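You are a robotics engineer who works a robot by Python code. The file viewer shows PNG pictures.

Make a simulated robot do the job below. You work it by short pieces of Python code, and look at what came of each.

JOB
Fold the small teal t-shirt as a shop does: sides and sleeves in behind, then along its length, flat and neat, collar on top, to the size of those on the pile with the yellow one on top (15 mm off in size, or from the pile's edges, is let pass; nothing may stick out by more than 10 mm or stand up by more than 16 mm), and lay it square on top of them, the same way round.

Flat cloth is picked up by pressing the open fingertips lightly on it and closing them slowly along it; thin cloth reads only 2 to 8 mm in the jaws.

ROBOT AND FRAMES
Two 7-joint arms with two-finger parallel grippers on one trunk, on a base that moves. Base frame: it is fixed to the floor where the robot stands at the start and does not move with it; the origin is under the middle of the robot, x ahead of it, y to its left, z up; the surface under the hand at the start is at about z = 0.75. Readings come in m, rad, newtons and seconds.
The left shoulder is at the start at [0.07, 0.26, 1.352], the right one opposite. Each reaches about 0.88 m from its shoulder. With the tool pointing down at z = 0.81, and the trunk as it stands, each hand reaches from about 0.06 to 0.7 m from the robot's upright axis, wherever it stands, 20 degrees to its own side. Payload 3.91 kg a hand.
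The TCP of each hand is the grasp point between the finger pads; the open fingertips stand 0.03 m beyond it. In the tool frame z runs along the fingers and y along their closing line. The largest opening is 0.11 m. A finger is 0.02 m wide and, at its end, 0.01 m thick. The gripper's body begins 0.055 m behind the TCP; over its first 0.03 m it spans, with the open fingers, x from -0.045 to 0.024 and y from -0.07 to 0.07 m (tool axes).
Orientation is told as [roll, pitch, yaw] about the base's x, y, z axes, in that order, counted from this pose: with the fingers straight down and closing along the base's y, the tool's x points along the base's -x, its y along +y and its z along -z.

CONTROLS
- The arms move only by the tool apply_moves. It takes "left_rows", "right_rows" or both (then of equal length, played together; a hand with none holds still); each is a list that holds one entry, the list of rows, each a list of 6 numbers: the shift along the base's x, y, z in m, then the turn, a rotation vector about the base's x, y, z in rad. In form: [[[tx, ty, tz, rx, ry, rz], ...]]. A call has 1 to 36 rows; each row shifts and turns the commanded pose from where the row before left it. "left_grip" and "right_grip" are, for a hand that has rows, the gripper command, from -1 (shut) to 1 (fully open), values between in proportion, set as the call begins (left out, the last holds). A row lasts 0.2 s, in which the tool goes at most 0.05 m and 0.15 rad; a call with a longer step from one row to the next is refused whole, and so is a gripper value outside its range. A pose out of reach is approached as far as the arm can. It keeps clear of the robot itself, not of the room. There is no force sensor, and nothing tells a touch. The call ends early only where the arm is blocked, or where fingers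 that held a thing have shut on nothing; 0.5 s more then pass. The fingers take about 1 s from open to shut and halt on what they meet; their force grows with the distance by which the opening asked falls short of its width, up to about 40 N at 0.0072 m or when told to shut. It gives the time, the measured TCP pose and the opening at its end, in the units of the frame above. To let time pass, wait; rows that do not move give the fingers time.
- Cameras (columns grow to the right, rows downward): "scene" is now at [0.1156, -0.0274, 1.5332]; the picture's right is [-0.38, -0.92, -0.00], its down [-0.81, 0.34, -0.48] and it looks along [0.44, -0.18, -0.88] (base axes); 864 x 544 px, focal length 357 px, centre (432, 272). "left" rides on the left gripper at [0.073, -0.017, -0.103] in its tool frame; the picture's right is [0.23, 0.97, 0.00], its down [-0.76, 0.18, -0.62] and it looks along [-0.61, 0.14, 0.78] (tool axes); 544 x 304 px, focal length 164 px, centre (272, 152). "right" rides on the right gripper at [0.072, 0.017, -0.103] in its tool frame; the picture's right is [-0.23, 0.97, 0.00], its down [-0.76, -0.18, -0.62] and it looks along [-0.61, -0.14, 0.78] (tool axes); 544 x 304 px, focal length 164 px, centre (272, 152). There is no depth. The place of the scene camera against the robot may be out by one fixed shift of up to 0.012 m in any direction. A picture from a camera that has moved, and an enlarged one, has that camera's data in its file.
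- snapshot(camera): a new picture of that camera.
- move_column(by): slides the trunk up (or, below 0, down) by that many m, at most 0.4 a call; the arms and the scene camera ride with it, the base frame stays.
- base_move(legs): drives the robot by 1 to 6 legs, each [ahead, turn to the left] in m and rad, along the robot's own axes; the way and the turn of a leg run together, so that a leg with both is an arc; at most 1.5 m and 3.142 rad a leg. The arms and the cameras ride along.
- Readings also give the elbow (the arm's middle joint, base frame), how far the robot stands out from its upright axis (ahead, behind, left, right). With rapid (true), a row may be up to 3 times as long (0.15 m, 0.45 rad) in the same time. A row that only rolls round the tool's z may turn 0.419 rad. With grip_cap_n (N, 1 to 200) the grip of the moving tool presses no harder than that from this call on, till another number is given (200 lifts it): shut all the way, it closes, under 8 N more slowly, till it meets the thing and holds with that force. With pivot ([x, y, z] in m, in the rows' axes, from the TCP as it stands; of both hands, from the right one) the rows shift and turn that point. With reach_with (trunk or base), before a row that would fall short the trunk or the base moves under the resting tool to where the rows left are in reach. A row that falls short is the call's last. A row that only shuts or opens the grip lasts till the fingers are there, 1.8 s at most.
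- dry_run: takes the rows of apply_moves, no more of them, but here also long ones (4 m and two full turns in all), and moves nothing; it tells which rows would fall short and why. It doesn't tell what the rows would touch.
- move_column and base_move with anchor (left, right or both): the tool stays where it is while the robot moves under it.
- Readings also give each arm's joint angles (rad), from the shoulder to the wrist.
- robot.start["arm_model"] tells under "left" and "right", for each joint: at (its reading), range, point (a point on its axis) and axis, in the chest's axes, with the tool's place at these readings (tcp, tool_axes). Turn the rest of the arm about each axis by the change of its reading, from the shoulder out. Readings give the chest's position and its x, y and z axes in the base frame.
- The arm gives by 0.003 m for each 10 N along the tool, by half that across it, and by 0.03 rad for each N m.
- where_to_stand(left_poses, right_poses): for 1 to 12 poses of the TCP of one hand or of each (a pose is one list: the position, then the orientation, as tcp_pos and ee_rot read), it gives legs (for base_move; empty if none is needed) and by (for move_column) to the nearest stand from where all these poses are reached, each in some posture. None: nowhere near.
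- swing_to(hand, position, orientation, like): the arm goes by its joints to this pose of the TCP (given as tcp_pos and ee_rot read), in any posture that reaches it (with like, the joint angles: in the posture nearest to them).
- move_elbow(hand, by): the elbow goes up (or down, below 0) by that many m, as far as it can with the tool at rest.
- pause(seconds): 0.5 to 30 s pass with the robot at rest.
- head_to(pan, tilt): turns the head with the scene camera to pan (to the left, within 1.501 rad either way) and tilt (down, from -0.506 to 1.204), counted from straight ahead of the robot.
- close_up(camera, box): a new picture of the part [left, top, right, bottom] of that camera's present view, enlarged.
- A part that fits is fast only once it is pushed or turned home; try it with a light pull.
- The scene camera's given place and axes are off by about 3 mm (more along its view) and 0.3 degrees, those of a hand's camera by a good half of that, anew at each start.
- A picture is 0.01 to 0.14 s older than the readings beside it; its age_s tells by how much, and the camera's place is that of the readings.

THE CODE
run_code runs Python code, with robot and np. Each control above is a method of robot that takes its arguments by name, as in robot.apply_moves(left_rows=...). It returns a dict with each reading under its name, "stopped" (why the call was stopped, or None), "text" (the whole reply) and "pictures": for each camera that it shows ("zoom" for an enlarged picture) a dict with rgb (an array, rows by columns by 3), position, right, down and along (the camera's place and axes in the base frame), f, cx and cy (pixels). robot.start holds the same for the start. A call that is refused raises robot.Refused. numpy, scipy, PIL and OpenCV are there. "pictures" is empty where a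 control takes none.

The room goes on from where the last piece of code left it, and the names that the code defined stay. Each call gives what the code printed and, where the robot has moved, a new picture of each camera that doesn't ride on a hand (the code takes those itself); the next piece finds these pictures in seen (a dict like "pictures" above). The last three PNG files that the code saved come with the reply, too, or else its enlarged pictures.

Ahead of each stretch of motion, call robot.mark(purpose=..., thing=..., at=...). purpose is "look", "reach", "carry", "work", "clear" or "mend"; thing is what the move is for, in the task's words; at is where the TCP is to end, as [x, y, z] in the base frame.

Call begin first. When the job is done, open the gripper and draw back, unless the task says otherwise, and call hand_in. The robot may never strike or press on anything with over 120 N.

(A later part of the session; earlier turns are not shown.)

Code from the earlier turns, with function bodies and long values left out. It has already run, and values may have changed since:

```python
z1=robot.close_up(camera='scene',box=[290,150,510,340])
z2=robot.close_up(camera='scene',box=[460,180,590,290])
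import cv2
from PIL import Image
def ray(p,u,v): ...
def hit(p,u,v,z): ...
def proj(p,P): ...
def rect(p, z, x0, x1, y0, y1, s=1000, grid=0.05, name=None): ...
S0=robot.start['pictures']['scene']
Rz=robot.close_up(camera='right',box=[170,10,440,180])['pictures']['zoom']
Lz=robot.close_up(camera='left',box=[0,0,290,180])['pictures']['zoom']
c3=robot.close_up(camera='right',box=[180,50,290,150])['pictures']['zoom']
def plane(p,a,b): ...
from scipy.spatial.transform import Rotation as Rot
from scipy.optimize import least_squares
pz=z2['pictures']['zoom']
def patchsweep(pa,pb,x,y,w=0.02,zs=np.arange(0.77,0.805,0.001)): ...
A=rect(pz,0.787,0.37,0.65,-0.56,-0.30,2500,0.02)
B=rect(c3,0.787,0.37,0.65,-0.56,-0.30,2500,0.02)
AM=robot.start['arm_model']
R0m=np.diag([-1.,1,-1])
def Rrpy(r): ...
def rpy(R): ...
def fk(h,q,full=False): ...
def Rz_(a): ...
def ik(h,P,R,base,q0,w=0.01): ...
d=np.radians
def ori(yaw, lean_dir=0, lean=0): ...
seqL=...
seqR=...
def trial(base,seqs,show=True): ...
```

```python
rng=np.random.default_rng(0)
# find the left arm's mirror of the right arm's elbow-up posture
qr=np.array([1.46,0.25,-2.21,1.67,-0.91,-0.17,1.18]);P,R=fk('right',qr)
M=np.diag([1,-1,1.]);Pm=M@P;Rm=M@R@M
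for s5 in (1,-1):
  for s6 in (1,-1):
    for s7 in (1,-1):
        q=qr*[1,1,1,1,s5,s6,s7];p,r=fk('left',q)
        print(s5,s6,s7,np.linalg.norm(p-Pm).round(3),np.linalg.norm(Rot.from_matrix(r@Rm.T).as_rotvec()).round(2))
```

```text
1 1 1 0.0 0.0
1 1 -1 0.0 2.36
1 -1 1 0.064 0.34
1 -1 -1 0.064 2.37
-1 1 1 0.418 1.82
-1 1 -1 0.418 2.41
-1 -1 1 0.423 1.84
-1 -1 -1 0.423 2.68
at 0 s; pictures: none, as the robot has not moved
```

```python
QUP=np.array([1.4,0.4,-2.1,1.7,-0.9,-0.2,1.0])
def best(h,P,R,base,q0=QUP):
    bx,by,bh,cz=base;Rb=Rz_(bh);Pc=Rb.T@(np.array(P)-[bx,by,cz]);Rc=Rb.T@R
    rg=np.array(AM[h]['range']);lo=rg[:,0]+0.01;hi=rg[:,1]-0.01
    def f(q):
        p,r=fk(h,q);m=np.minimum(q-rg[:,0],rg[:,1]-q)
        return np.r_[(p-Pc)*30,Rot.from_matrix(r@Rc.T).as_rotvec()*6,0.003*(q-q0),0.1*np.maximum(0,0.45-m)]
    s=least_squares(f,np.clip(q0,lo+1e-3,hi-1e-3),bounds=(lo,hi),max_nfev=80);q=s.x;e=f(q)
    return q,np.linalg.norm(e[:3])/30,np.linalg.norm(e[3:6])/6,np.minimum(q-rg[:,0],rg[:,1]-q).min()
def trial(base,seqs):
    for h,seq in seqs:
        for P,R in seq:
            q,ep,er,m=best(h,P,R,base)
            el=Rz_(base[2])@fk(h,q,True)[2][3]+[base[0],base[1],base[3]]
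            print(h[0],np.round(P,2),q.round(2),'err %.3f %.2f m %.2f'%(ep,er,m),'elb',el.round(2))
seqL=[((0.455,-0.035,.78),ori(-95)),((0.33,-0.025,.80),ori(-95,175,10)),((0.62,-0.05,.79),ori(-95,-5,25)),((0.78,-0.055,.78),ori(-95)),((0.5,-0.03,.79),ori(-95,175,35)),
((0.59,-0.31,.78),ori(-185,-5,12)),((0.62,0.02,.79),ori(-185,65,30)),((0.62,0.02,1.0),ori(-185,-5,12)),((0.44,-0.37,1.0),ori(-98,82,12)),((0.6,-0.39,.83),ori(-98,15,30))]
seqR=[((0.52,-0.31,.78),ori(85)),((0.39,-0.30,.80),ori(85,175,10)),((0.5,-0.31,.79),ori(85,-5,25)),((0.66,-0.32,.78),ori(85)),((0.56,-0.31,.79),ori(85,175,35)),
((0.48,-0.30,.78),ori(-5,175,12)),((0.51,0.03,.79),ori(-5,105,30)),((0.51,0.03,.79),ori(175,115,30)),((0.51,0.03,1.0),ori(-5,175,12)),((0.42,-0.48,1.0),ori(82,-98,12)),((0.58,-0.5,.83),ori(82,-30,30))]
for base in [(0.12,-0.02,-0.3,1.25),(0.15,-0.03,-0.3,1.2),(0.15,-0.03,-0.7,1.25),(0.15,-0.03,0.2,1.25)]:
    print(base);trial(base,[('left',seqL),('right',seqR)])
```

```text
44  0.14 -2.22  1.34 -1.12  0.39  0.98] err 0.000 0.00 m 0.34 elb [ 0.46 -0.43  1.18]
r [ 0.66 -0.32  0.78] [ 1.38  0.05 -2.12  0.91 -1.01  0.17  0.75] err 0.000 0.00 m 0.45 elb [ 0.47 -0.39  1.16]
r [ 0.56 -0.31  0.79] [ 1.3   0.45 -2.12  1.87 -0.57 -0.95  0.87] err 0.000 0.00 m 0.45 elb [ 0.39 -0.52  1.14]
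r [ 0.48 -0.3   0.78] [ 1.25  0.44 -1.94  1.92 -1.1  -0.64  2.76] err 0.000 0.00 m 0.24 elb [ 0.39 -0.52  1.13]
r [0.51 0.03 0.79] [ 0.5  -0.39 -1.4   1.2   0.13 -1.98  0.98] err 0.015 0.07 m 0.01 elb [ 0.32 -0.17  0.96]
r [0.51 0.03 0.79] [ 1.02 -0.39 -1.76  1.21 -1.46 -0.78 -0.2 ] err 0.038 0.37 m 0.01 elb [ 0.43 -0.21  1.07]
r [0.51 0.03 1.  ] [ 1.62 -0.39 -1.59  1.44 -1.46 -0.02  2.99] err 0.032 0.25 m 0.01 elb [ 0.48 -0.22  1.27]
r [ 0.42 -0.48  1.  ] [ 2.01  1.03 -2.17  2.12 -1.11  0.21  0.9 ] err 0.000 0.00 m 0.36 elb [ 0.21 -0.65  1.33]
r [ 0.58 -0.5   0.83] [ 1.42  0.17 -2.56  0.56 -1.19  1.04  0.28] err 0.011 0.08 m 0.01 elb [ 0.45 -0.44  1.17]
(0.15, -0.03, -0.3, 1.2)
l [ 0.46 -0.04  0.78] [ 1.48 -0.   -2.19  2.21 -1.1  -0.43  2.35] err 0.000 0.00 m 0.30 elb [0.64 0.06 1.15]
l [ 0.33 -0.02  0.8 ] [ 1.33 -0.39 -2.16  2.39 -1.46 -0.5   2.99] err 0.016 0.13 m 0.01 elb [ 0.56 -0.06  1.1 ]
l [ 0.62 -0.05  0.79] [ 1.52  0.2  -2.14  1.46 -1.04  0.45  1.48] err 0.000 0.00 m 0.43 elb [0.67 0.13 1.17]
l [ 0.78 -0.06  0.78] [ 1.5   0.16 -2.13  1.09 -1.03  0.19  1.22] err 0.000 0.00 m 0.44 elb [0.66 0.12 1.16]
l [ 0.5  -0.03  0.79] [ 1.51 -0.39 -2.47  2.23 -1.46 -0.69  2.99] err 0.012 0.10 m 0.01 elb [ 0.57 -0.06  1.15]
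l [ 0.59 -0.31  0.78] [ 1.37 -0.39 -1.95  0.75 -1.17  0.28 -0.15] err 0.015 0.10 m 0.01 elb [ 0.56 -0.06  1.12]
l [0.62 0.02 0.79] [ 1.46  0.73 -2.12  1.9  -0.57  0.04 -0.3 ] err 0.000 0.00 m 0.45 elb [0.64 0.33 1.15]
l [0.62 0.02 1.  ] [ 2.08  0.44 -2.14  2.04 -1.04  0.47  0.19] err 0.000 0.00 m 0.43 elb [0.64 0.24 1.36]
l [ 0.44 -0.37  1.  ] [ 1.79 -0.39 -1.61  1.46 -1.18  0.11  2.07] err 0.015 0.09 m 0.01 elb [ 0.56 -0.06  1.27]
l [ 0.6  -0.39  0.83] [ 1.51 -0.39 -2.34  0.76 -0.42  0.86  1.89] err 0.034 0.20 m 0.01 elb [ 0.57 -0.06  1.16]
r [ 0.52 -0.31  0.78] [ 1.53  0.33 -2.13  1.89 -1.03 -0.21  1.3 ] err 0.000 0.00 m 0.43 elb [ 0.46 -0.5   1.17]
r [ 0.39 -0.3   0.8 ] [ 1.52  0.26 -2.3   2.45 -1.15 -0.76  1.89] err 0.000 0.00 m 0.06 elb [ 0.47 -0.48  1.16]
r [ 0.5  -0.31  0.79] [ 1.56  0.21 -2.21  1.62 -1.1   0.36  1.16] err 0.000 0.00 m 0.36 elb [ 0.48 -0.46  1.18]
r [ 0.66 -0.32  0.78] [ 1.52  0.14 -2.12  1.26 -1.02  0.11  0.95] err 0.000 0.00 m 0.44 elb [ 0.49 -0.44  1.16]
r [ 0.56 -0.31  0.79] [ 1.34  0.46 -2.01  2.07 -0.95 -1.02  1.2 ] err 0.000 0.00 m 0.44 elb [ 0.42 -0.53  1.11]
r [ 0.48 -0.3   0.78] [ 1.18  0.47 -1.7   2.13 -1.46 -0.66  2.99] err 0.001 0.01 m 0.01 elb [ 0.41 -0.53  1.06]
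r [0.51 0.03 0.79] [ 0.48 -0.39 -1.39  1.32  0.06 -2.    1.04] err 0.028 0.17 m 0.01 elb [ 0.35 -0.18  0.9 ]
r [0.51 0.03 0.79] [ 1.27 -0.39 -1.85  1.51 -1.46 -0.45  0.12] err 0.047 0.42 m 0.01 elb [ 0.5  -0.23  1.09]
r [0.51 0.03 1.  ] [ 1.76 -0.39 -1.54  1.5  -1.46  0.15  2.99] err 0.042 0.34 m 0.01 elb [ 0.51 -0.23  1.26]
r [ 0.42 -0.48  1.  ] [ 2.21  1.07 -2.2   2.26 -1.17  0.3   1.  ] err 0.000 0.00 m 0.25 elb [ 0.21 -0.66  1.31]
r [ 0.58 -0.5   0.83] [ 1.57  0.24 -2.53  0.83 -1.22  1.01  0.35] err 0.000 0.00 m 0.03 elb [ 0.47 -0.48  1.18]
(0.15, -0.03, -0.7, 1.25)
l [ 0.46 -0.04  0.78] [ 1.25  0.29 -2.29  2.34 -1.16 -0.78  2.61] err 0.000 0.00 m 0.17 elb [ 0.69 -0.03  1.11]
l [ 0.33 -0.02  0.8 ] [ 1.3  -0.25 -2.56  2.38 -0.94 -0.8   2.99] err 0.027 0.26 m 0.01 elb [ 0.56 -0.18  1.13]
l [ 0.62 -0.05  0.79] [ 1.34  0.77 -2.04  1.77 -0.98  0.16  1.56] err 0.000 0.00 m 0.49 elb [0.74 0.13 1.17]
l [ 0.78 -0.06  0.78] [ 1.4   0.78 -2.07  1.52 -0.95 -0.09  1.36] err 0.000 0.00 m 0.50 elb [0.75 0.13 1.19]
l [ 0.5  -0.03  0.79] [ 0.77  0.59 -2.12  2.32  0.18 -2.    0.81] err 0.000 0.00 m 0.01 elb [0.66 0.13 1.  ]
l [ 0.59 -0.31  0.78] [ 1.4   0.07 -2.12  1.2  -0.94  0.23  0.23] err 0.000 0.00 m 0.45 elb [ 0.66 -0.11  1.17]
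l [0.62 0.02 0.79] [ 1.19  1.25 -2.12  2.05 -0.36 -0.12 -0.46] err 0.000 0.00 m 0.45 elb [0.69 0.31 1.18]
l [0.62 0.02 1.  ] [ 2.07  1.03 -2.22  2.41 -1.18  0.21  0.35] err 0.000 0.00 m 0.10 elb [0.72 0.24 1.34]
l [ 0.44 -0.37  1.  ] [ 1.85 -0.1  -1.89  1.8  -1.04  0.03  2.47] err 0.000 0.00 m 0.30 elb [ 0.6  -0.16  1.34]
l [ 0.6  -0.39  0.83] [ 1.4  -0.03 -2.12  0.79 -0.84  0.73  1.6 ] err 0.000 0.00 m 0.37 elb [ 0.63 -0.14  1.17]
r [ 0.52 -0.31  0.78] [ 1.36 -0.15 -2.06  1.3  -1.08 -0.08  0.87] err 0.000 0.00 m 0.26 elb [ 0.36 -0.44  1.16]
r [ 0.39 -0.3   0.8 ] [ 1.4   0.06 -2.15  2.01 -1.04 -0.57  1.27] err 0.000 0.00 m 0.42 elb [ 0.32 -0.51  1.17]
r [ 0.5  -0.31  0.79] [ 1.29 -0.39 -2.12  0.69 -1.45  0.37  0.49] err 0.003 0.02 m 0.01 elb [ 0.39 -0.35  1.14]
r [ 0.66 -0.32  0.78] [ 1.28 -0.39 -2.02  0.55 -1.04  0.12  0.44] err 0.020 0.12 m 0.01 elb [ 0.39 -0.35  1.14]
r [ 0.56 -0.31  0.79] [ 1.2   0.1  -1.95  1.62 -0.63 -0.81  0.58] err 0.000 0.00 m 0.50 elb [ 0.3  -0.51  1.1 ]
r [ 0.48 -0.3   0.78] [ 1.31  0.01 -2.01  1.66 -1.03 -0.48  2.56] err 0.000 0.00 m 0.41 elb [ 0.33 -0.49  1.14]
r [0.51 0.03 0.79] [ 0.38 -0.39 -1.62  1.38 -0.03 -1.79  0.98] err 0.059 0.28 m 0.01 elb [ 0.24 -0.22  0.94]
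r [0.51 0.03 0.79] [ 0.4  -0.39 -1.65  1.39 -0.04 -1.75 -2.12] err 0.052 0.24 m 0.01 elb [ 0.25 -0.23  0.94]
r [0.51 0.03 1.  ] [ 1.48 -0.39 -1.55  1.78 -1.23 -0.28  2.99] err 0.061 0.40 m 0.01 elb [ 0.4  -0.36  1.22]
r [ 0.42 -0.48  1.  ] [ 1.89  0.48 -2.06  1.84 -1.02  0.33  0.81] err 0.000 0.00 m 0.45 elb [ 0.2  -0.6   1.34]
r [ 0.58 -0.5   0.83] [ 1.44 -0.23 -2.56  0.51 -1.05  0.97  0.39] err 0.036 0.25 m 0.01 elb [ 0.38 -0.42  1.18]
(0.15, -0.03, 0.2, 1.25)
l [ 0.46 -0.04  0.78] [ 1.31 -0.31 -2.1   1.68 -1.15 -0.3   1.71] err 0.000 0.00 m 0.09 elb [0.52 0.17 1.14]
l [ 0.33 -0.02  0.8 ] [ 1.15 -0.39 -2.14  2.08 -1.46 -0.66  2.27] err 0.009 0.09 m 0.01 elb [0.5  0.13 1.1 ]
l [ 0.62 -0.05  0.79] [ 1.31 -0.39 -2.04  0.77 -1.23  0.4   0.95] err 0.026 0.17 m 0.01 elb [0.52 0.14 1.15]
l [ 0.78 -0.06  0.78] [ 0.9  -0.39 -0.59  0.49 -0.64 -1.16 -0.56] err 0.037 0.19 m 0.01 elb [0.48 0.14 1.06]
l [ 0.5  -0.03  0.79] [ 0.59  0.1  -1.6   1.88 -0.25 -1.62  0.04] err 0.000 0.00 m 0.39 elb [0.37 0.29 0.93]
l [ 0.59 -0.31  0.78] [ 0.84 -0.39 -1.4   0.99 -1.   -0.58 -0.85] err 0.094 0.56 m 0.01 elb [0.45 0.12 1.03]
l [0.62 0.02 0.79] [ 1.25  0.03 -1.86  1.16 -0.92  0.29 -0.71] err 0.000 0.00 m 0.43 elb [0.52 0.29 1.12]
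l [0.62 0.02 1.  ] [ 1.91 -0.23 -2.11  1.4  -1.06  0.63 -0.22] err 0.000 0.00 m 0.17 elb [0.53 0.2  1.36]
l [ 0.44 -0.37  1.  ] [ 1.3  -0.39 -1.56  1.62 -0.93 -0.26  1.49] err 0.098 0.53 m 0.01 elb [0.52 0.13 1.16]
l [ 0.6  -0.39  0.83] [ 1.04 -0.39 -1.6   1.04 -0.83 -0.04  1.07] err 0.137 0.68 m 0.01 elb [0.49 0.13 1.08]
r [ 0.52 -0.31  0.78] [ 1.2   0.99 -2.01  2.17 -1.02 -0.57  1.35] err 0.000 0.00 m 0.35 elb [ 0.54 -0.52  1.15]
r [ 0.39 -0.3   0.8 ] [ 1.15  0.88 -2.56  2.5  -0.41 -1.3   1.24] err 0.005 0.03 m 0.01 elb [ 0.54 -0.5   1.12]
r [ 0.5  -0.31  0.79] [ 1.34  0.91 -2.13  1.97 -1.04  0.01  1.28] err 0.000 0.00 m 0.42 elb [ 0.56 -0.5   1.18]
r [ 0.66 -0.32  0.78] [ 1.4   0.87 -2.12  1.73 -0.92 -0.21  1.11] err 0.000 0.00 m 0.45 elb [ 0.58 -0.49  1.19]
r [ 0.56 -0.31  0.79] [ 1.27  0.5  -2.56  2.25 -1.46 -1.42  2.5 ] err 0.001 0.01 m 0.01 elb [ 0.61 -0.37  1.12]
r [ 0.48 -0.3   0.78] [ 1.36  0.8  -2.56  2.33 -0.58 -1.02  2.99] err 0.001 0.02 m 0.01 elb [ 0.58 -0.47  1.17]
r [0.51 0.03 0.79] [ 0.35 -0.03 -1.1   1.59  0.   -2.    1.29] err 0.039 0.21 m 0.01 elb [ 0.4  -0.21  0.9 ]
r [0.51 0.03 0.79] [ 1.35 -0.39 -2.21  1.47 -1.46 -0.09  0.66] err 0.007 0.07 m 0.01 elb [ 0.56 -0.04  1.16]
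r [0.51 0.03 1.  ] [ 1.54  0.14 -1.56  1.76 -1.46  0.1   2.99] err 0.079 0.61 m 0.01 elb [ 0.65 -0.22  1.24]
r [ 0.42 -0.48  1.  ] [ 0.56  2.15 -1.17  2.47 -0.73  0.09  0.75] err 0.000 0.00 m 0.04 elb [ 0.25 -0.61  1.41]
r [ 0.58 -0.5   0.83] [ 1.48  1.16 -2.21  1.37 -1.18  0.52  0.5 ] err 0.000 0.00 m 0.28 elb [ 0.5  -0.57  1.22]
at 0 s; pictures: none, as the robot has not moved
```

```python
TH=d(-4.66);C0=np.array([0.688,0.059])
def SW(u,v,z,C=None,th=None):
    C=C0 if C is None else C;th=TH if th is None else th
    U=np.array([np.cos(th),np.sin(th)]);V=np.array([np.sin(th),-np.cos(th)])
    return np.r_[C+u*U+v*V,z]
D=0.135
seqL=[(SW(-0.216,0.115,.78),ori(85)),(SW(-0.216-D,0.105,.80),ori(85)),(SW(-0.1-D,0.105,.89),ori(85,-5,10)),(SW(0.03-D,0.105,.79),ori(85,-5,30)),(SW(0.216-D,0.105,.78),ori(85)),(SW(-0.03-D,0.105,.79),ori(85,175,35))]
seqR=[(SW(-0.134,0.382,.78),ori(85)),(SW(-0.134-D,0.372,.80),ori(85)),(SW(-0.05-D,0.372,.79),ori(85,-5,30)),(SW(0.134-D,0.372,.78),ori(85)),(SW(0.05-D,0.372,.79),ori(85,175,35))]
for base in [(0.0985,-0.015,-0.3,1.25),(0.08,-0.012,-0.3,1.22)]:
    print(base);trial(base,[('left',seqL),('right',seqR)])
base=(0.0985,-0.015,-0.3,1.25)
qpre,*e=best('left',SW(-0.216,0.115,.88),ori(85),base);print(qpre,e)
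q0=np.array(robot.start['left_joint angles'])
for t in np.linspace(0,1,9):
    p,r,pts=fk('left',q0+(qpre-q0)*t,True);o=np.array([0,0,1.3515])
    print(round(t,2),(p+o).round(2),r[:,2].round(2),(pts[3]+o).round(2))
```

```text
(0.0985, -0.015, -0.3, 1.25)
l [ 0.46 -0.04  0.78] [ 1.38  0.11 -2.16  1.92 -1.05 -0.38 -1.16] err 0.000 0.00 m 0.41 elb [0.6  0.12 1.16]
l [ 0.33 -0.02  0.8 ] [ 1.32 -0.18 -2.25  2.24 -1.21 -0.57 -0.53] err 0.000 0.00 m 0.22 elb [0.55 0.02 1.14]
l [ 0.45 -0.03  0.89] [ 1.64  0.17 -2.08  2.16 -1.02 -0.06 -1.02] err 0.000 0.00 m 0.36 elb [0.61 0.14 1.26]
l [ 0.57 -0.04  0.79] [ 1.4   0.12 -2.17  1.18 -1.07  0.57 -1.84] err 0.000 0.00 m 0.39 elb [0.6  0.12 1.17]
l [ 0.76 -0.05  0.78] [ 1.33 -0.02 -2.14  0.55 -1.04  0.33 -2.2 ] err 0.000 0.00 m 0.38 elb [0.58 0.07 1.14]
l [ 0.52 -0.03  0.79] [ 1.37 -0.22 -2.45  1.96 -1.46 -0.85 -0.44] err 0.000 0.00 m 0.01 elb [0.55 0.01 1.15]
r [ 0.52 -0.31  0.78] [ 1.42  0.29 -2.1   1.55 -0.99 -0.14  1.05] err 0.000 0.00 m 0.46 elb [ 0.41 -0.47  1.18]
r [ 0.39 -0.29  0.8 ] [ 1.41  0.38 -2.15  2.08 -1.06 -0.43  1.42] err 0.000 0.00 m 0.41 elb [ 0.39 -0.5   1.18]
r [ 0.47 -0.3   0.79] [ 1.43  0.09 -2.26  1.26 -1.15  0.51  0.95] err 0.000 0.00 m 0.30 elb [ 0.44 -0.4   1.18]
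r [ 0.66 -0.31  0.78] [ 1.35 -0.03 -2.12  0.73 -1.03  0.24  0.67] err 0.000 0.00 m 0.38 elb [ 0.45 -0.36  1.15]
r [ 0.57 -0.3   0.79] [ 1.32  0.4  -2.12  1.76 -0.57 -0.86  0.87] err 0.000 0.00 m 0.45 elb [ 0.38 -0.5   1.15]
(0.08, -0.012, -0.3, 1.22)
l [ 0.46 -0.04  0.78] [ 1.47  0.12 -2.15  1.95 -1.05 -0.31 -1.15] err 0.000 0.00 m 0.42 elb [0.59 0.12 1.16]
l [ 0.33 -0.02  0.8 ] [ 1.44 -0.16 -2.21  2.29 -1.17 -0.5  -0.53] err 0.000 0.00 m 0.22 elb [0.55 0.03 1.15]
l [ 0.45 -0.03  0.89] [ 1.72  0.2  -2.06  2.15 -1.02  0.03 -1.04] err 0.000 0.00 m 0.36 elb [0.6  0.15 1.26]
l [ 0.57 -0.04  0.79] [ 1.46  0.11 -2.19  1.17 -1.08  0.64 -1.85] err 0.000 0.00 m 0.37 elb [0.59 0.12 1.16]
l [ 0.76 -0.05  0.78] [ 1.37 -0.07 -2.24  0.46 -1.06  0.47 -2.21] err 0.000 0.00 m 0.32 elb [0.56 0.06 1.13]
l [ 0.52 -0.03  0.79] [ 1.47 -0.2  -2.42  2.02 -1.41 -0.8  -0.48] err 0.000 0.00 m 0.05 elb [0.54 0.02 1.16]
r [ 0.52 -0.31  0.78] [ 1.48  0.28 -2.1   1.55 -1.02 -0.07  1.06] err 0.000 0.00 m 0.45 elb [ 0.4  -0.46  1.17]
r [ 0.39 -0.29  0.8 ] [ 1.51  0.37 -2.15  2.1  -1.06 -0.34  1.44] err 0.000 0.00 m 0.41 elb [ 0.38 -0.49  1.18]
r [ 0.47 -0.3   0.79] [ 1.5   0.07 -2.28  1.25 -1.17  0.58  0.93] err 0.000 0.00 m 0.28 elb [ 0.43 -0.39  1.17]
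r [ 0.66 -0.31  0.78] [ 1.4  -0.07 -2.15  0.64 -1.07  0.33  0.64] err 0.000 0.00 m 0.33 elb [ 0.44 -0.34  1.14]
r [ 0.57 -0.3   0.79] [ 1.41  0.39 -2.12  1.77 -0.64 -0.8   0.95] err 0.000 0.00 m 0.45 elb [ 0.37 -0.5   1.15]
[ 1.65883111  0.07627481 -2.14224759  2.15534011 -1.04100432 -0.22259576
 -0.93627466] [np.float64(4.120380187096287e-06), np.float64(1.7945289953186083e-05), np.float64(0.3579298911416742)]
0.0 [0.62 0.12 1.  ] [ 0.  0. -1.] [0.34 0.19 1.09]
0.12 [0.69 0.06 1.1 ] [ 0.47  0.04 -0.88] [0.37 0.19 1.12]
0.25 [ 0.7  -0.02  1.2 ] [ 0.77 -0.09 -0.63] [0.39 0.2  1.16]
0.38 [ 0.65 -0.12  1.26] [ 0.85 -0.34 -0.4 ] [0.41 0.2  1.19]
0.5 [ 0.57 -0.19  1.25] [ 0.74 -0.59 -0.32] [0.42 0.21 1.22]
0.62 [ 0.49 -0.21  1.19] [ 0.52 -0.73 -0.44] [0.44 0.22 1.26]
0.75 [ 0.42 -0.17  1.1 ] [ 0.3  -0.68 -0.67] [0.44 0.23 1.29]
0.88 [ 0.38 -0.06  1.02] [ 0.13 -0.41 -0.9 ] [0.45 0.25 1.33]
1.0 [0.36 0.09 0.98] [-0.  0. -1.] [0.45 0.26 1.37]
at 0 s; pictures: none, as the robot has not moved
```

```python
p,r=fk('left',qpre);p=p+[0,0,1.3515]
print(p,rpy(r))
robot.mark(purpose='reach',thing='teal t-shirt, near sleeve',at=[float(x) for x in SW(-0.216,0.115,.88)])
try:
    o=robot.swing_to(hand='left',position=[float(x) for x in p],orientation=[float(x) for x in rpy(r)],like=[float(x) for x in qpre])
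    print(o['text'])
except robot.Refused as e: print('refused',e)
```

```text
[0.35539591 0.08578374 0.98149834] [ 1.60085924e-05 -8.09488648e-06  1.78353034e+00]
time_s: 3.6
left_tcp_pos: [0.3557, 0.0858, 0.9819]
left_ee_rot: [0.004, 0.002, 1.787]
left_finger_gap: 0.11
left_joint angles: [1.639, 0.094, -2.11, 2.155, -1.075, -0.223, -0.941]
left_elbow: [0.449, 0.269, 1.361]
right_tcp_pos: [0.4389, -0.3151, 1.081]
right_ee_rot: [0.0, 0.0, 0.0]
right_finger_gap: 0.11
right_joint angles: [1.759, 0.843, -1.869, 2.136, -1.372, 0.023, 2.848]
right_elbow: [0.341, -0.523, 1.394]
trunk travel left (down, up): [-0.862, 0.078]
robot x, y, heading: [0.0001, -0.003, 0.003]
stands out: [0.52, 0.28, 0.35, 0.6]
chest position: [0.0002, -0.0003, 1.3514]
chest axes: [[1.0, 0.0, -0.0002], [0.0, 1.0, 0.0003], [0.0002, -0.0003, 1.0]]
head pan, tilt: [-0.394, 1.072]
at 4 s; pictures: scene
```

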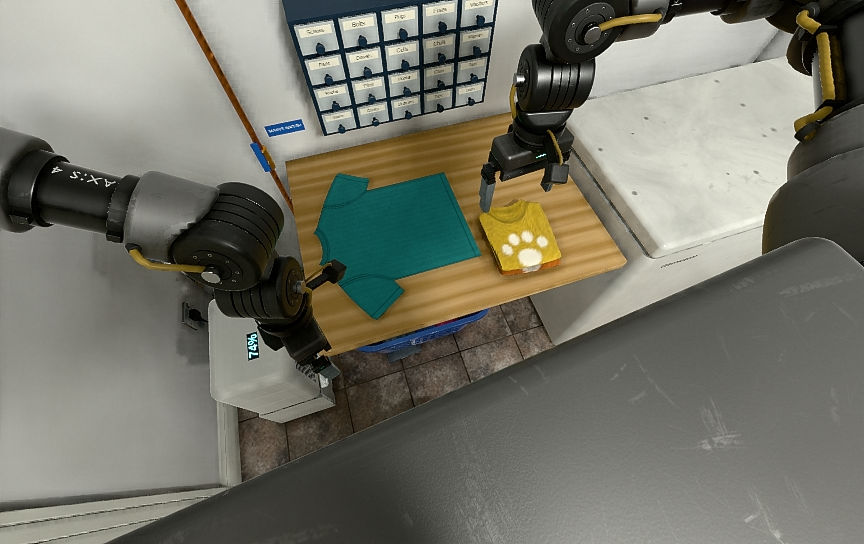

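```python
o=robot.base_move(legs=[[0.11,-0.3]]);print(o['stopped'])
o=robot.move_column(by=-0.10);print(o['text'])
last=o
L1=robot.snapshot(camera='left')['pictures']['left']
R1=robot.snapshot(camera='right')['pictures']['right']
S1=robot.close_up(camera='scene',box=[230,60,650,340])['pictures']['zoom']
Image.fromarray(np.vstack([L1['rgb'],R1['rgb']])).resize((816,912),Image.BICUBIC).save('hands.png')
rect(S1,0.749,0.35,1.0,-0.6,0.15,1400,name='a.png');
```

```text
None
time_s: 7.5
left_tcp_pos: [0.471, -0.0402, 0.8823]
left_ee_rot: [0.0, 0.004, 1.475]
left_finger_gap: 0.11
left_joint angles: [1.632, 0.094, -2.112, 2.154, -1.077, -0.234, -0.949]
left_elbow: [0.616, 0.107, 1.261]
right_tcp_pos: [0.4302, -0.4478, 0.9818]
right_ee_rot: [0.0, 0.0, -0.304]
right_finger_gap: 0.11
right_joint angles: [1.754, 0.843, -1.868, 2.136, -1.372, 0.017, 2.848]
right_elbow: [0.275, -0.617, 1.295]
trunk travel left (down, up): [-0.762, 0.178]
robot x, y, heading: [0.1044, -0.0143, -0.3]
stands out: [0.52, 0.28, 0.35, 0.6]
chest position: [0.1061, -0.0159, 1.2538]
chest axes: [[0.9542, -0.2991, 0.0002], [0.2991, 0.9542, 0.0], [-0.0002, 0.0001, 1.0]]
head pan, tilt: [-0.394, 1.072]
at 8 s; pictures: scene, hands.png, a.png
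```

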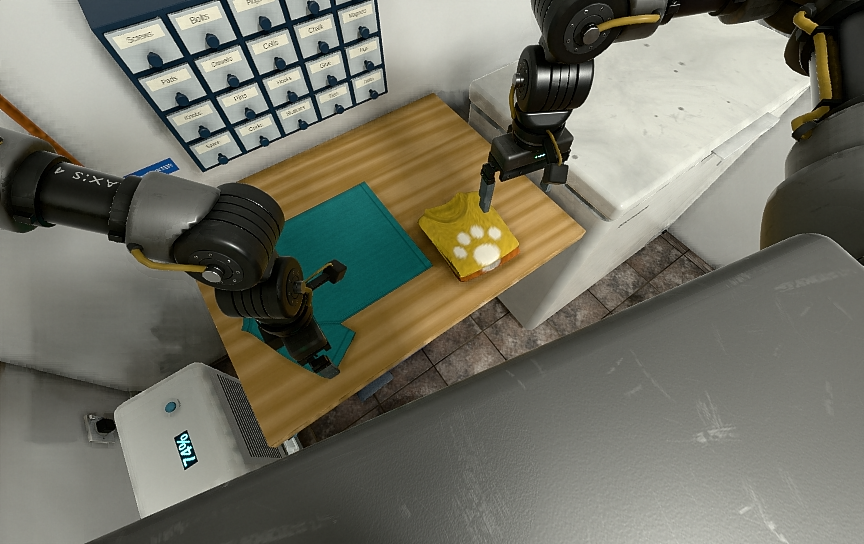

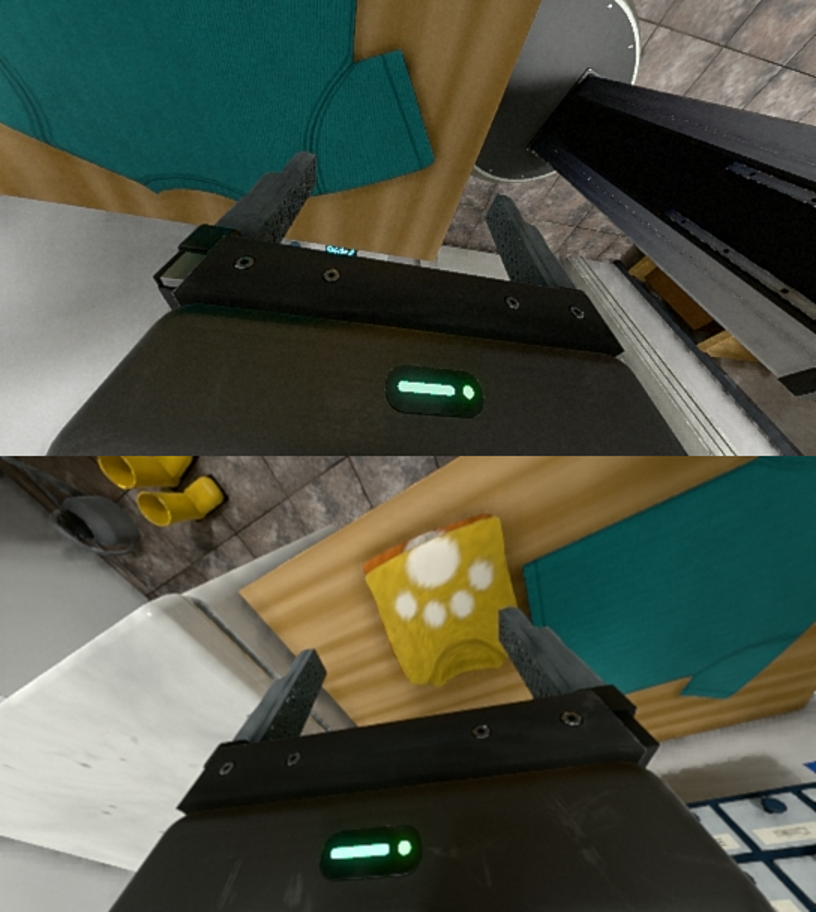

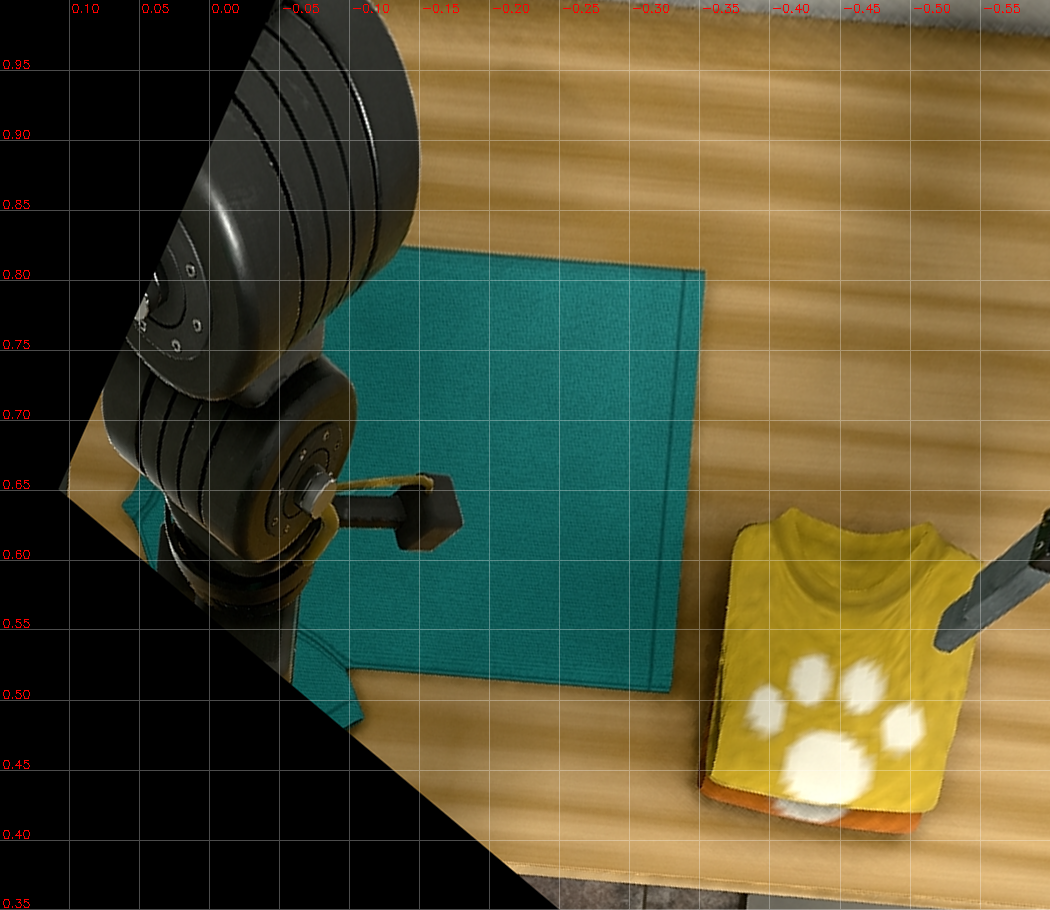

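```python
CMD={}
def sync(o,hs=('left','right')):
    for h in hs: CMD[h]=(np.array(o[h+'_tcp_pos'],float),Rrpy(o[h+'_ee_rot']))
sync(last)
def G(w): return float(np.clip(2*w/0.11-1,-1,1))
def interp(a,b,t):
    rv=Rot.from_matrix(b[1]@a[1].T).as_rotvec()
    return (a[0]+(b[0]-a[0])*t,Rot.from_rotvec(rv*t).as_matrix()@a[1])
def dense(paths,step=0.03,rot=0.13):
    # paths: {hand:[(P,R),...]} of equal length -> poses per row
    out={h:[] for h in paths};cur={h:CMD[h] for h in paths}
    for i in range(len(next(iter(paths.values())))):
        n=1
        for h in paths:
            P,R=paths[h][i];n=max(n,int(np.ceil(np.linalg.norm(P-cur[h][0])/step-1e-6)),int(np.ceil(np.linalg.norm(Rot.from_matrix(R@cur[h][1].T).as_rotvec())/rot-1e-6)))
        for h in paths:
            out[h]+=[interp(cur[h],paths[h][i],(k+1)/n) for k in range(n)];cur[h]=paths[h][i]
    return out
def torows(h,poses):
    cur=CMD[h];rows=[]
    for P,R in poses:
        rows.append([float(x) for x in np.r_[P-cur[0],Rot.from_matrix(R@cur[1].T).as_rotvec()]]);cur=(P,R)
    return rows
def show(o,hs=('left','right')):
    print('t',o['time_s'],'stopped',o['stopped'])
    for h in hs:
        P=np.array(o[h+'_tcp_pos']);R=Rrpy(o[h+'_ee_rot'])
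        print(h,P,'err mm',((P-CMD[h][0])*1000).round(1),'rot err',Rot.from_matrix(R@CMD[h][1].T).as_rotvec().round(3),'gap',o[h+'_finger_gap'],'q',o[h+'_joint angles'])
def go(paths,grip={},step=0.03,rot=0.13,dry=False,quiet=False,**kw):
    global last
    ps=dense(paths,step,rot);args={h+'_rows':[torows(h,ps[h])] for h in ps}
    if dry:
        r=robot.dry_run(**args);print(len(next(iter(ps.values()))),'rows;',r['text']);return r
    for h,w in grip.items(): args[h+'_grip']=G(w)
    o=robot.apply_moves(**args,**kw);last=o
    for h in ps: CMD[h]=ps[h][-1]
    if not quiet or o['stopped']: show(o)
    if o['stopped']: print(o['text'])
    return o
def tip(P,R): return (np.asarray(P,float)-0.03*R[:,2],R)   # TCP pose from fingertip-centre place
def fl(P): return [round(float(x),4) for x in P]
def cams(name='hands.png'):
    L=robot.snapshot(camera='left')['pictures']['left'];R=robot.snapshot(camera='right')['pictures']['right']
    Image.fromarray(np.vstack([L['rgb'],R['rgb']])).resize((952,1064),Image.BICUBIC).save(name);return L,R
YAW=85.3
gl=SW(-0.216,0.115,0.75);gr=SW(-0.134,0.382,0.75)
Rv=ori(YAW)
paths={'left':[tip(gl+[0,0,0.07],Rv),tip(gl+[0,0,0.03],Rv)],'right':[tip(gr+[-0.012,-0.02,0.075],ori(YAW-12)),tip(gr+[0,0,0.03],Rv)]}
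go(paths,dry=True)
robot.mark(purpose='reach',thing='teal t-shirt, near sleeve and near hem corner',at=fl(gl+[0,0,0.03]))
o=go(paths,grip={'left':0.032,'right':0.028})
print(o['pictures'].keys())
L2,R2=cams()
```

```text
15 rows; every row is in reach
t 11.0 stopped None
left [ 0.4636 -0.0371  0.8088] err mm [ 0.2  1.  -1.2] rot err [-0.002  0.002 -0.005] gap 0.0322 q [1.464, 0.08, -2.194, 2.021, -1.026, -0.358, -1.051]
right [ 0.5234 -0.3104  0.8085] err mm [-0.   0.5 -1.5] rot err [ 0.004 -0.     0.001] gap 0.0278 q [1.461, 0.309, -2.082, 1.646, -1.031, -0.141, 1.101]
dict_keys([])
at 11 s; pictures: scene, hands.png
```

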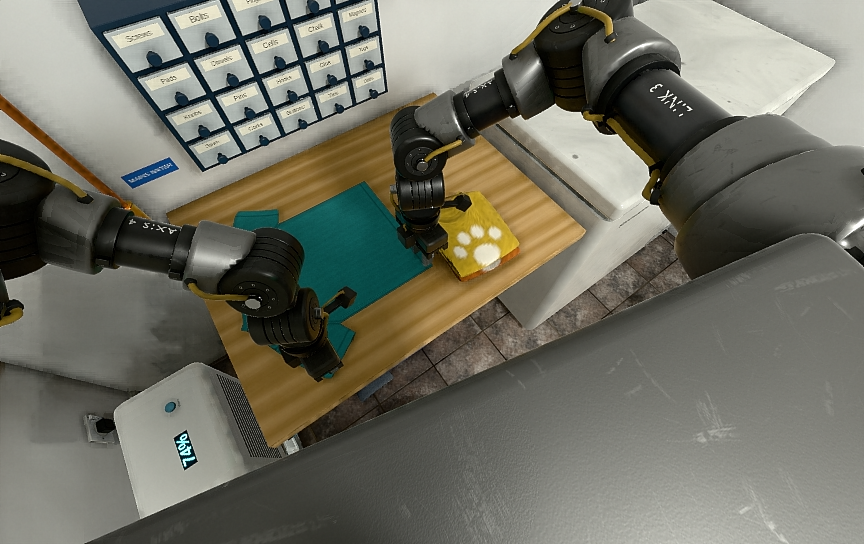

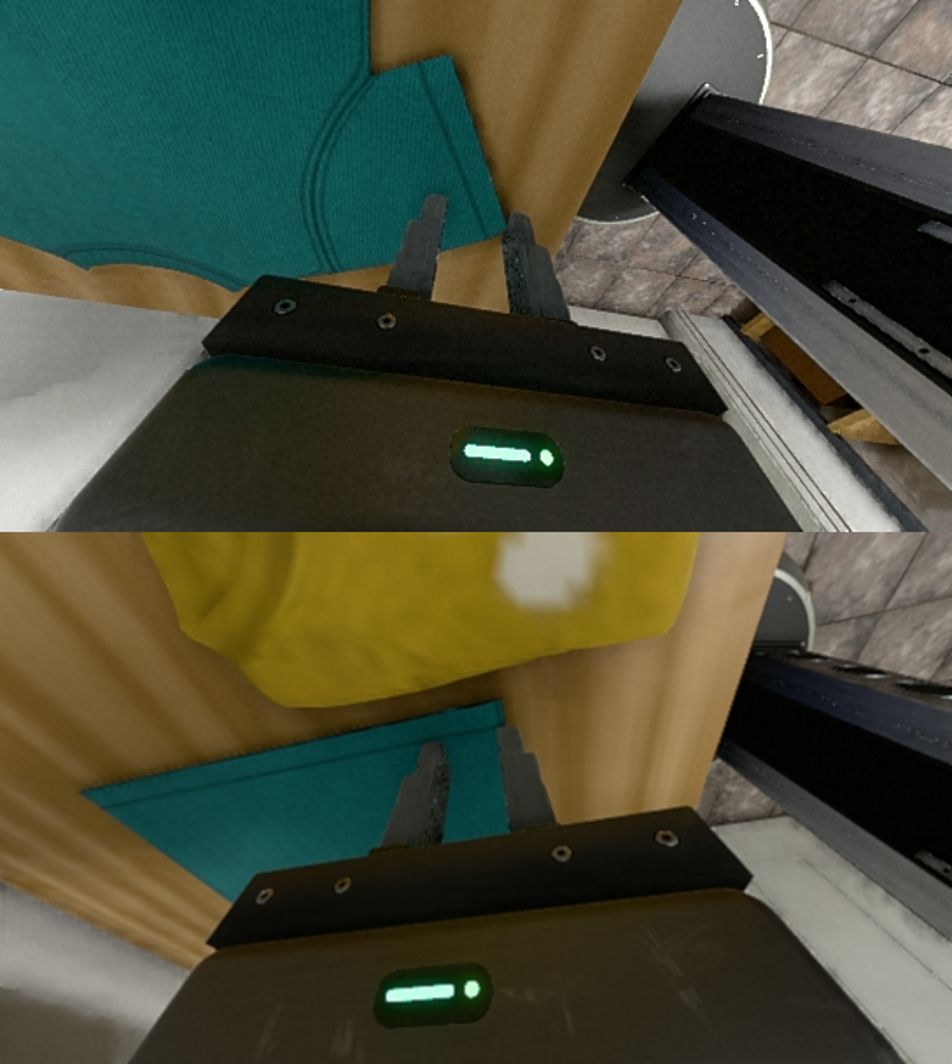

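```python
zs=np.arange(0.735,0.765,0.0005)
print('L1-L2');
for xy in [(0.488,-0.108),(0.523,-0.0986),(0.554,0.025),(0.64,0.055)]: print(xy,patchsweep(L1,L2,*xy,w=0.012,zs=zs))
print('R1-R2, R0-R2')
for xy in [(0.505,-0.327),(0.8064,-0.352)]: print(xy,patchsweep(R1,R2,*xy,w=0.008,zs=zs),patchsweep(Rz,R2,*xy,w=0.008,zs=zs))
print('Rz-L2')
for xy in [(0.488,-0.108),(0.523,-0.0986),(0.554,0.025)]: print(xy,patchsweep(Rz,L2,*xy,w=0.012,zs=zs),patchsweep(z1['pictures']['zoom'],L2,*xy,w=0.012,zs=zs))
def foot(im,x1,y1,s,P,R,w,col=(255,255,0)):
    for sg in (1,-1):
        pts=[P+R[:,1]*sg*(w/2+a)+R[:,0]*b for a,b in ((0,-.01),(.01,-.01),(.01,.01),(0,.01))]
        pp=np.array([[(y1-q[1])*s,(x1-q[0])*s] for q in pts]).round().astype(np.int32)
        cv2.polylines(im,[pp],True,col,1)
A=rect(L2,0.751,0.42,0.58,-0.13,0.05,3500,0.02);foot(A,0.58,0.05,3500,gl,Rv,0.032)
B=rect(R2,0.751,0.45,0.61,-0.38,-0.2,3500,0.02);foot(B,0.61,-0.2,3500,gr,Rv,0.028)
Image.fromarray(np.hstack([A,B])).save('a.png')
```

```text
L1-L2
(0.488, -0.108) (np.float64(0.747), np.float64(0.942))
(0.523, -0.0986) (np.float64(0.7455), np.float64(0.907))
(0.554, 0.025) (np.float64(0.752), np.float64(0.884))
(0.64, 0.055) (np.float64(0.753), np.float64(0.318))
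R1-R2, R0-R2
(0.505, -0.327) (np.float64(0.7535), np.float64(0.874)) (np.float64(0.7385), np.float64(0.911))
(0.8064, -0.352) (np.float64(0.765), np.float64(0.765)) (np.float64(0.7415), np.float64(0.845))
Rz-L2
(0.488, -0.108) (np.float64(0.754), np.float64(0.752)) (np.float64(0.7505), np.float64(0.785))
(0.523, -0.0986) (np.float64(0.735), np.float64(0.503)) (np.float64(0.7455), np.float64(0.566))
(0.554, 0.025) (np.float64(0.761), np.float64(0.608)) (np.float64(0.7555), np.float64(0.766))
at 11 s; pictures: a.png
```

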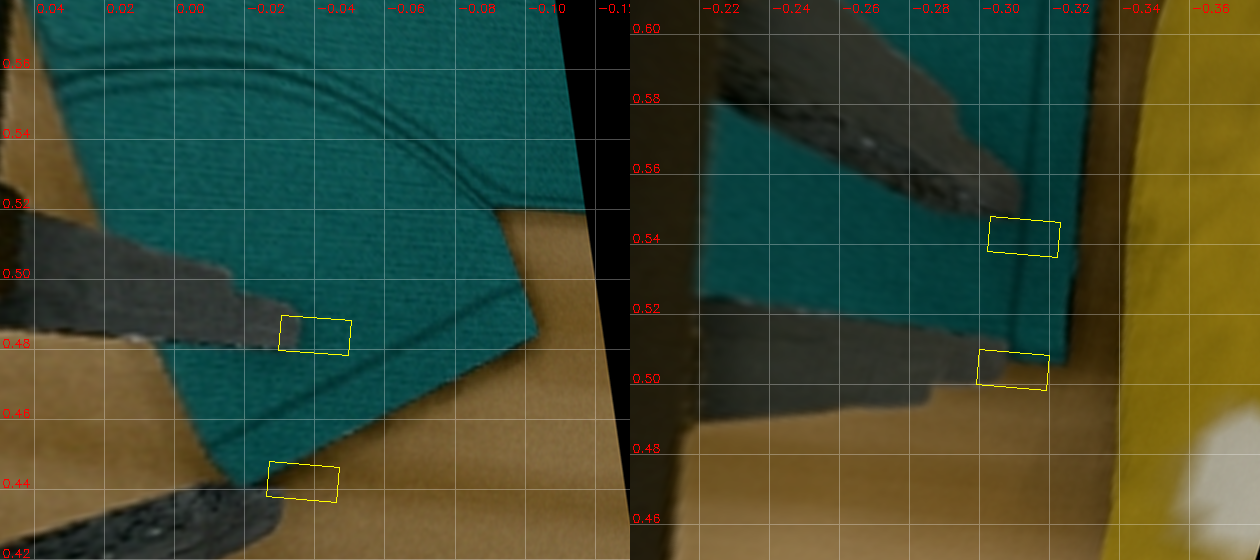

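```python
def teal(im):
    f=im.astype(np.float32)+1;return np.clip(((f[...,1]+f[...,2])/2-f[...,0])/(f.sum(2)/3)*1.0+0.7,0,1.6)/1.6
ref=z1['pictures']['zoom']
F={'colF':(0.738,0.055),'colN':(0.6386,0.0636),'hemF':(0.8064,-0.352),'hemN':(0.505,-0.327),'pitF':(0.826,-0.1236),'pitN':(0.523,-0.0986),
   'slF1':(0.921,-0.0636),'slF2':(0.866,-0.140),'slN1':(0.442,-0.0236),'slN2':(0.488,-0.1086)}
def match(p,xy,w=0.014,m=0.012,s=2500):
    x,y=xy
    T=teal(rect(ref,0.75,x-w,x+w,y-w,y+w,s,0));raw=rect(p,0.75,x-w-m,x+w+m,y-w-m,y+w+m,s,0);I=teal(raw)
    if (raw.sum(2)==0).mean()>0.15: return None
    T=(cv2.GaussianBlur(T,(0,0),1.5));I=cv2.GaussianBlur(I,(0,0),1.5)
    r=cv2.matchTemplate(I,T,cv2.TM_CCOEFF_NORMED);_,mx,_,loc=cv2.minMaxLoc(r)
    dy=-(loc[0]/s-m);dx=-(loc[1]/s-m)
    return mx,dx,dy,proj(p,[x+dx,y+dy,0.75])
S2=robot.close_up(camera='scene',box=[200,140,520,400])['pictures']['zoom']
views={'S0':(ref,'scene'),'S1':(S1,'scene'),'S2':(S2,'scene'),'L0':(Lz,'left'),'L1':(L1,'left'),'L2':(L2,'left'),'R0':(Rz,'right'),'R1':(R1,'right'),'R2':(R2,'right')}
obs=[]
for vn,(p,c) in views.items():
    s=vn
    for fn,xy in F.items():
        r=match(p,xy)
        if r and r[0]>0.955:
            obs.append((vn,fn,r[3]));s+=' %s(%.1f,%.1f|%.2f)'%(fn,r[1]*1e3,r[2]*1e3,r[0])
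    print(s)
```

```text
S0 colF(-0.0,-0.0|1.00) colN(-0.0,-0.0|1.00) hemF(-0.0,-0.0|1.00) hemN(-0.0,-0.0|1.00) pitF(-0.0,-0.0|1.00) pitN(-0.0,-0.0|1.00) slF1(-0.0,-0.0|1.00) slF2(-0.0,-0.0|1.00) slN1(-0.0,-0.0|1.00) slN2(-0.0,-0.0|1.00)
S1 colN(-0.4,-0.8|1.00) hemF(-0.4,-0.4|1.00) hemN(-0.4,-0.8|0.99) pitN(-0.4,-1.2|1.00)
S2 colN(-0.4,-0.4|0.96) hemF(-0.0,-1.2|1.00) pitF(-0.0,-1.6|0.98) pitN(-0.8,-1.2|1.00) slF1(-0.4,-0.8|1.00) slF2(-0.4,-0.8|1.00) slN2(-0.4,-0.8|1.00)
L0 colF(-0.4,2.8|1.00) colN(0.4,2.8|1.00) hemF(-2.0,2.4|0.99)
L1 colF(-4.4,3.2|0.98) pitN(-1.2,5.6|1.00) slN1(-0.8,5.6|0.99) slN2(-1.6,5.6|1.00)
L2 colF(-4.8,3.6|0.98) colN(-2.0,3.2|0.96) pitN(-1.6,5.2|1.00)
R0 colF(0.4,-2.4|0.98) colN(2.8,-1.6|0.99) hemF(-0.8,-0.0|0.98) hemN(0.8,0.4|0.99) pitN(2.8,0.8|1.00) slN1(2.8,0.8|1.00) slN2(1.6,1.2|1.00)
R1 hemN(1.2,-0.0|0.99) slF2(-0.0,1.6|0.97)
R2 hemF(-0.0,1.6|0.99) hemN(0.8,3.2|0.99)
at 11 s; pictures: 030_zoom.png
```

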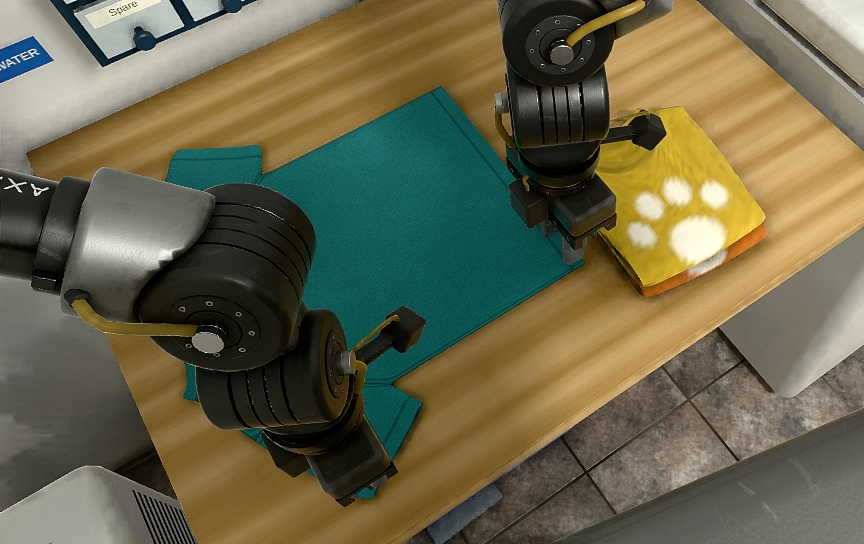

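```python
def corr(p,e):
    M=np.stack([p['right'],p['down'],p['along']],1);q=dict(p)
    q['position']=p['position']+M@e[:3];M2=M@Rot.from_rotvec(e[3:]).as_matrix()
    q['right'],q['down'],q['along']=M2.T;return q
fn_=list(F);cn=['scene','left','right'];vn_=list(views)
def unpack(x):
    E={c:x[6*i:6*i+6] for i,c in enumerate(cn)};z=x[18];pts=x[19:39].reshape(-1,2);dv=x[39:].reshape(-1,3);return E,z,pts,dv
def res(x):
    E,z,pts,dv=unpack(x);r=[]
    for vn,fn,uv in obs:
        p,c=views[vn];q=corr(p,E[c]);q['position']=q['position']+dv[vn_.index(vn)]
        r+=list((hit(q,*uv,z)[:2]-pts[fn_.index(fn)])/0.0005)
    r+=list(E['scene']/([0.006]*3+[0.004]*3))
    for c in cn[1:]: r+=list(E[c]/([0.0017]*3+[0.003]*3))
    r+=list(dv.ravel()/0.0006)
    return np.array(r)
x0=np.r_[np.zeros(18),0.75,np.array([F[k] for k in fn_]).ravel(),np.zeros(3*len(vn_))]
s=least_squares(res,x0,x_scale=1e-3);E,zc,pts,dv=unpack(s.x)
cov=np.linalg.inv(s.jac.T@s.jac)
print('z',zc,'+-',cov[18,18]**.5,'rms',np.sqrt((s.fun**2).mean()))
for c in cn: print(c,(E[c]*1000).round(1))
FP={k:pts[i] for i,k in enumerate(fn_)}
for k in FP: print(k,FP[k].round(4))
```

```text
z 0.749668277029443 +- 0.001369135574898312 rms 0.6876841629194046
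scene [-6.8 -1.1 -0.2 -3.9  5.1 -1.4]
left [-0.6 -1.8 -1.7 -0.   2.2 -2.2]
right [ 0.6 -1.  -0.3  1.3  3.4 -3.5]
colF [0.7354 0.0571]
colN [0.6376 0.0657]
hemF [ 0.8041 -0.349 ]
hemN [ 0.5044 -0.3246]
pitF [ 0.8235 -0.1213]
pitN [ 0.5226 -0.0958]
slF1 [ 0.9173 -0.0612]
slF2 [ 0.8629 -0.1367]
slN1 [ 0.4416 -0.0206]
slN2 [ 0.4873 -0.1056]
at 11 s; pictures: none, as the robot has not moved
```

```python
C0=(FP['colF']+FP['colN'])/2;TH=d(-4.62)
def cams(name='hands.png'):
    L=corr(robot.snapshot(camera='left')['pictures']['left'],E['left']);R=corr(robot.snapshot(camera='right')['pictures']['right'],E['right'])
    if name: Image.fromarray(np.vstack([L['rgb'],R['rgb']])).resize((952,1064),Image.BICUBIC).save(name)
    return L,R
def zoom(cam,box): return corr(robot.close_up(camera=cam,box=box)['pictures']['zoom'],E[cam])
def fingers(name='f.png'):
    a=zoom('left',[182,70,362,171]);b=zoom('right',[182,70,362,171])
    Image.fromarray(np.vstack([a['rgb'],b['rgb']])).resize((816,912),Image.BICUBIC).save(name)
gl=SW(-0.212,0.113,0.7485);gr=SW(-0.1325,0.383,0.7485)
up=lambda z:np.array([0,0,z])
o=go({'left':[tip(gl+up(.008),Rv),tip(gl+up(.003),Rv),tip(gl,Rv)],'right':[tip(gr+up(.008),Rv),tip(gr+up(.003),Rv),tip(gr,Rv)]},step=0.015)
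fingers()
```

```text
t 12.1 stopped None
left [ 0.466  -0.0332  0.7823] err mm [-0.1  1.   3.8] rot err [-0.002 -0.002  0.003] gap 0.0322 q [1.405, 0.093, -2.218, 1.951, -0.995, -0.389, -1.119]
right [ 0.5233 -0.3097  0.782 ] err mm [-0.2 -0.   3.5] rot err [ 0.001 -0.009 -0.002] gap 0.0278 q [1.405, 0.293, -2.094, 1.58, -0.995, -0.169, 1.059]
at 12 s; pictures: scene, f.png
```

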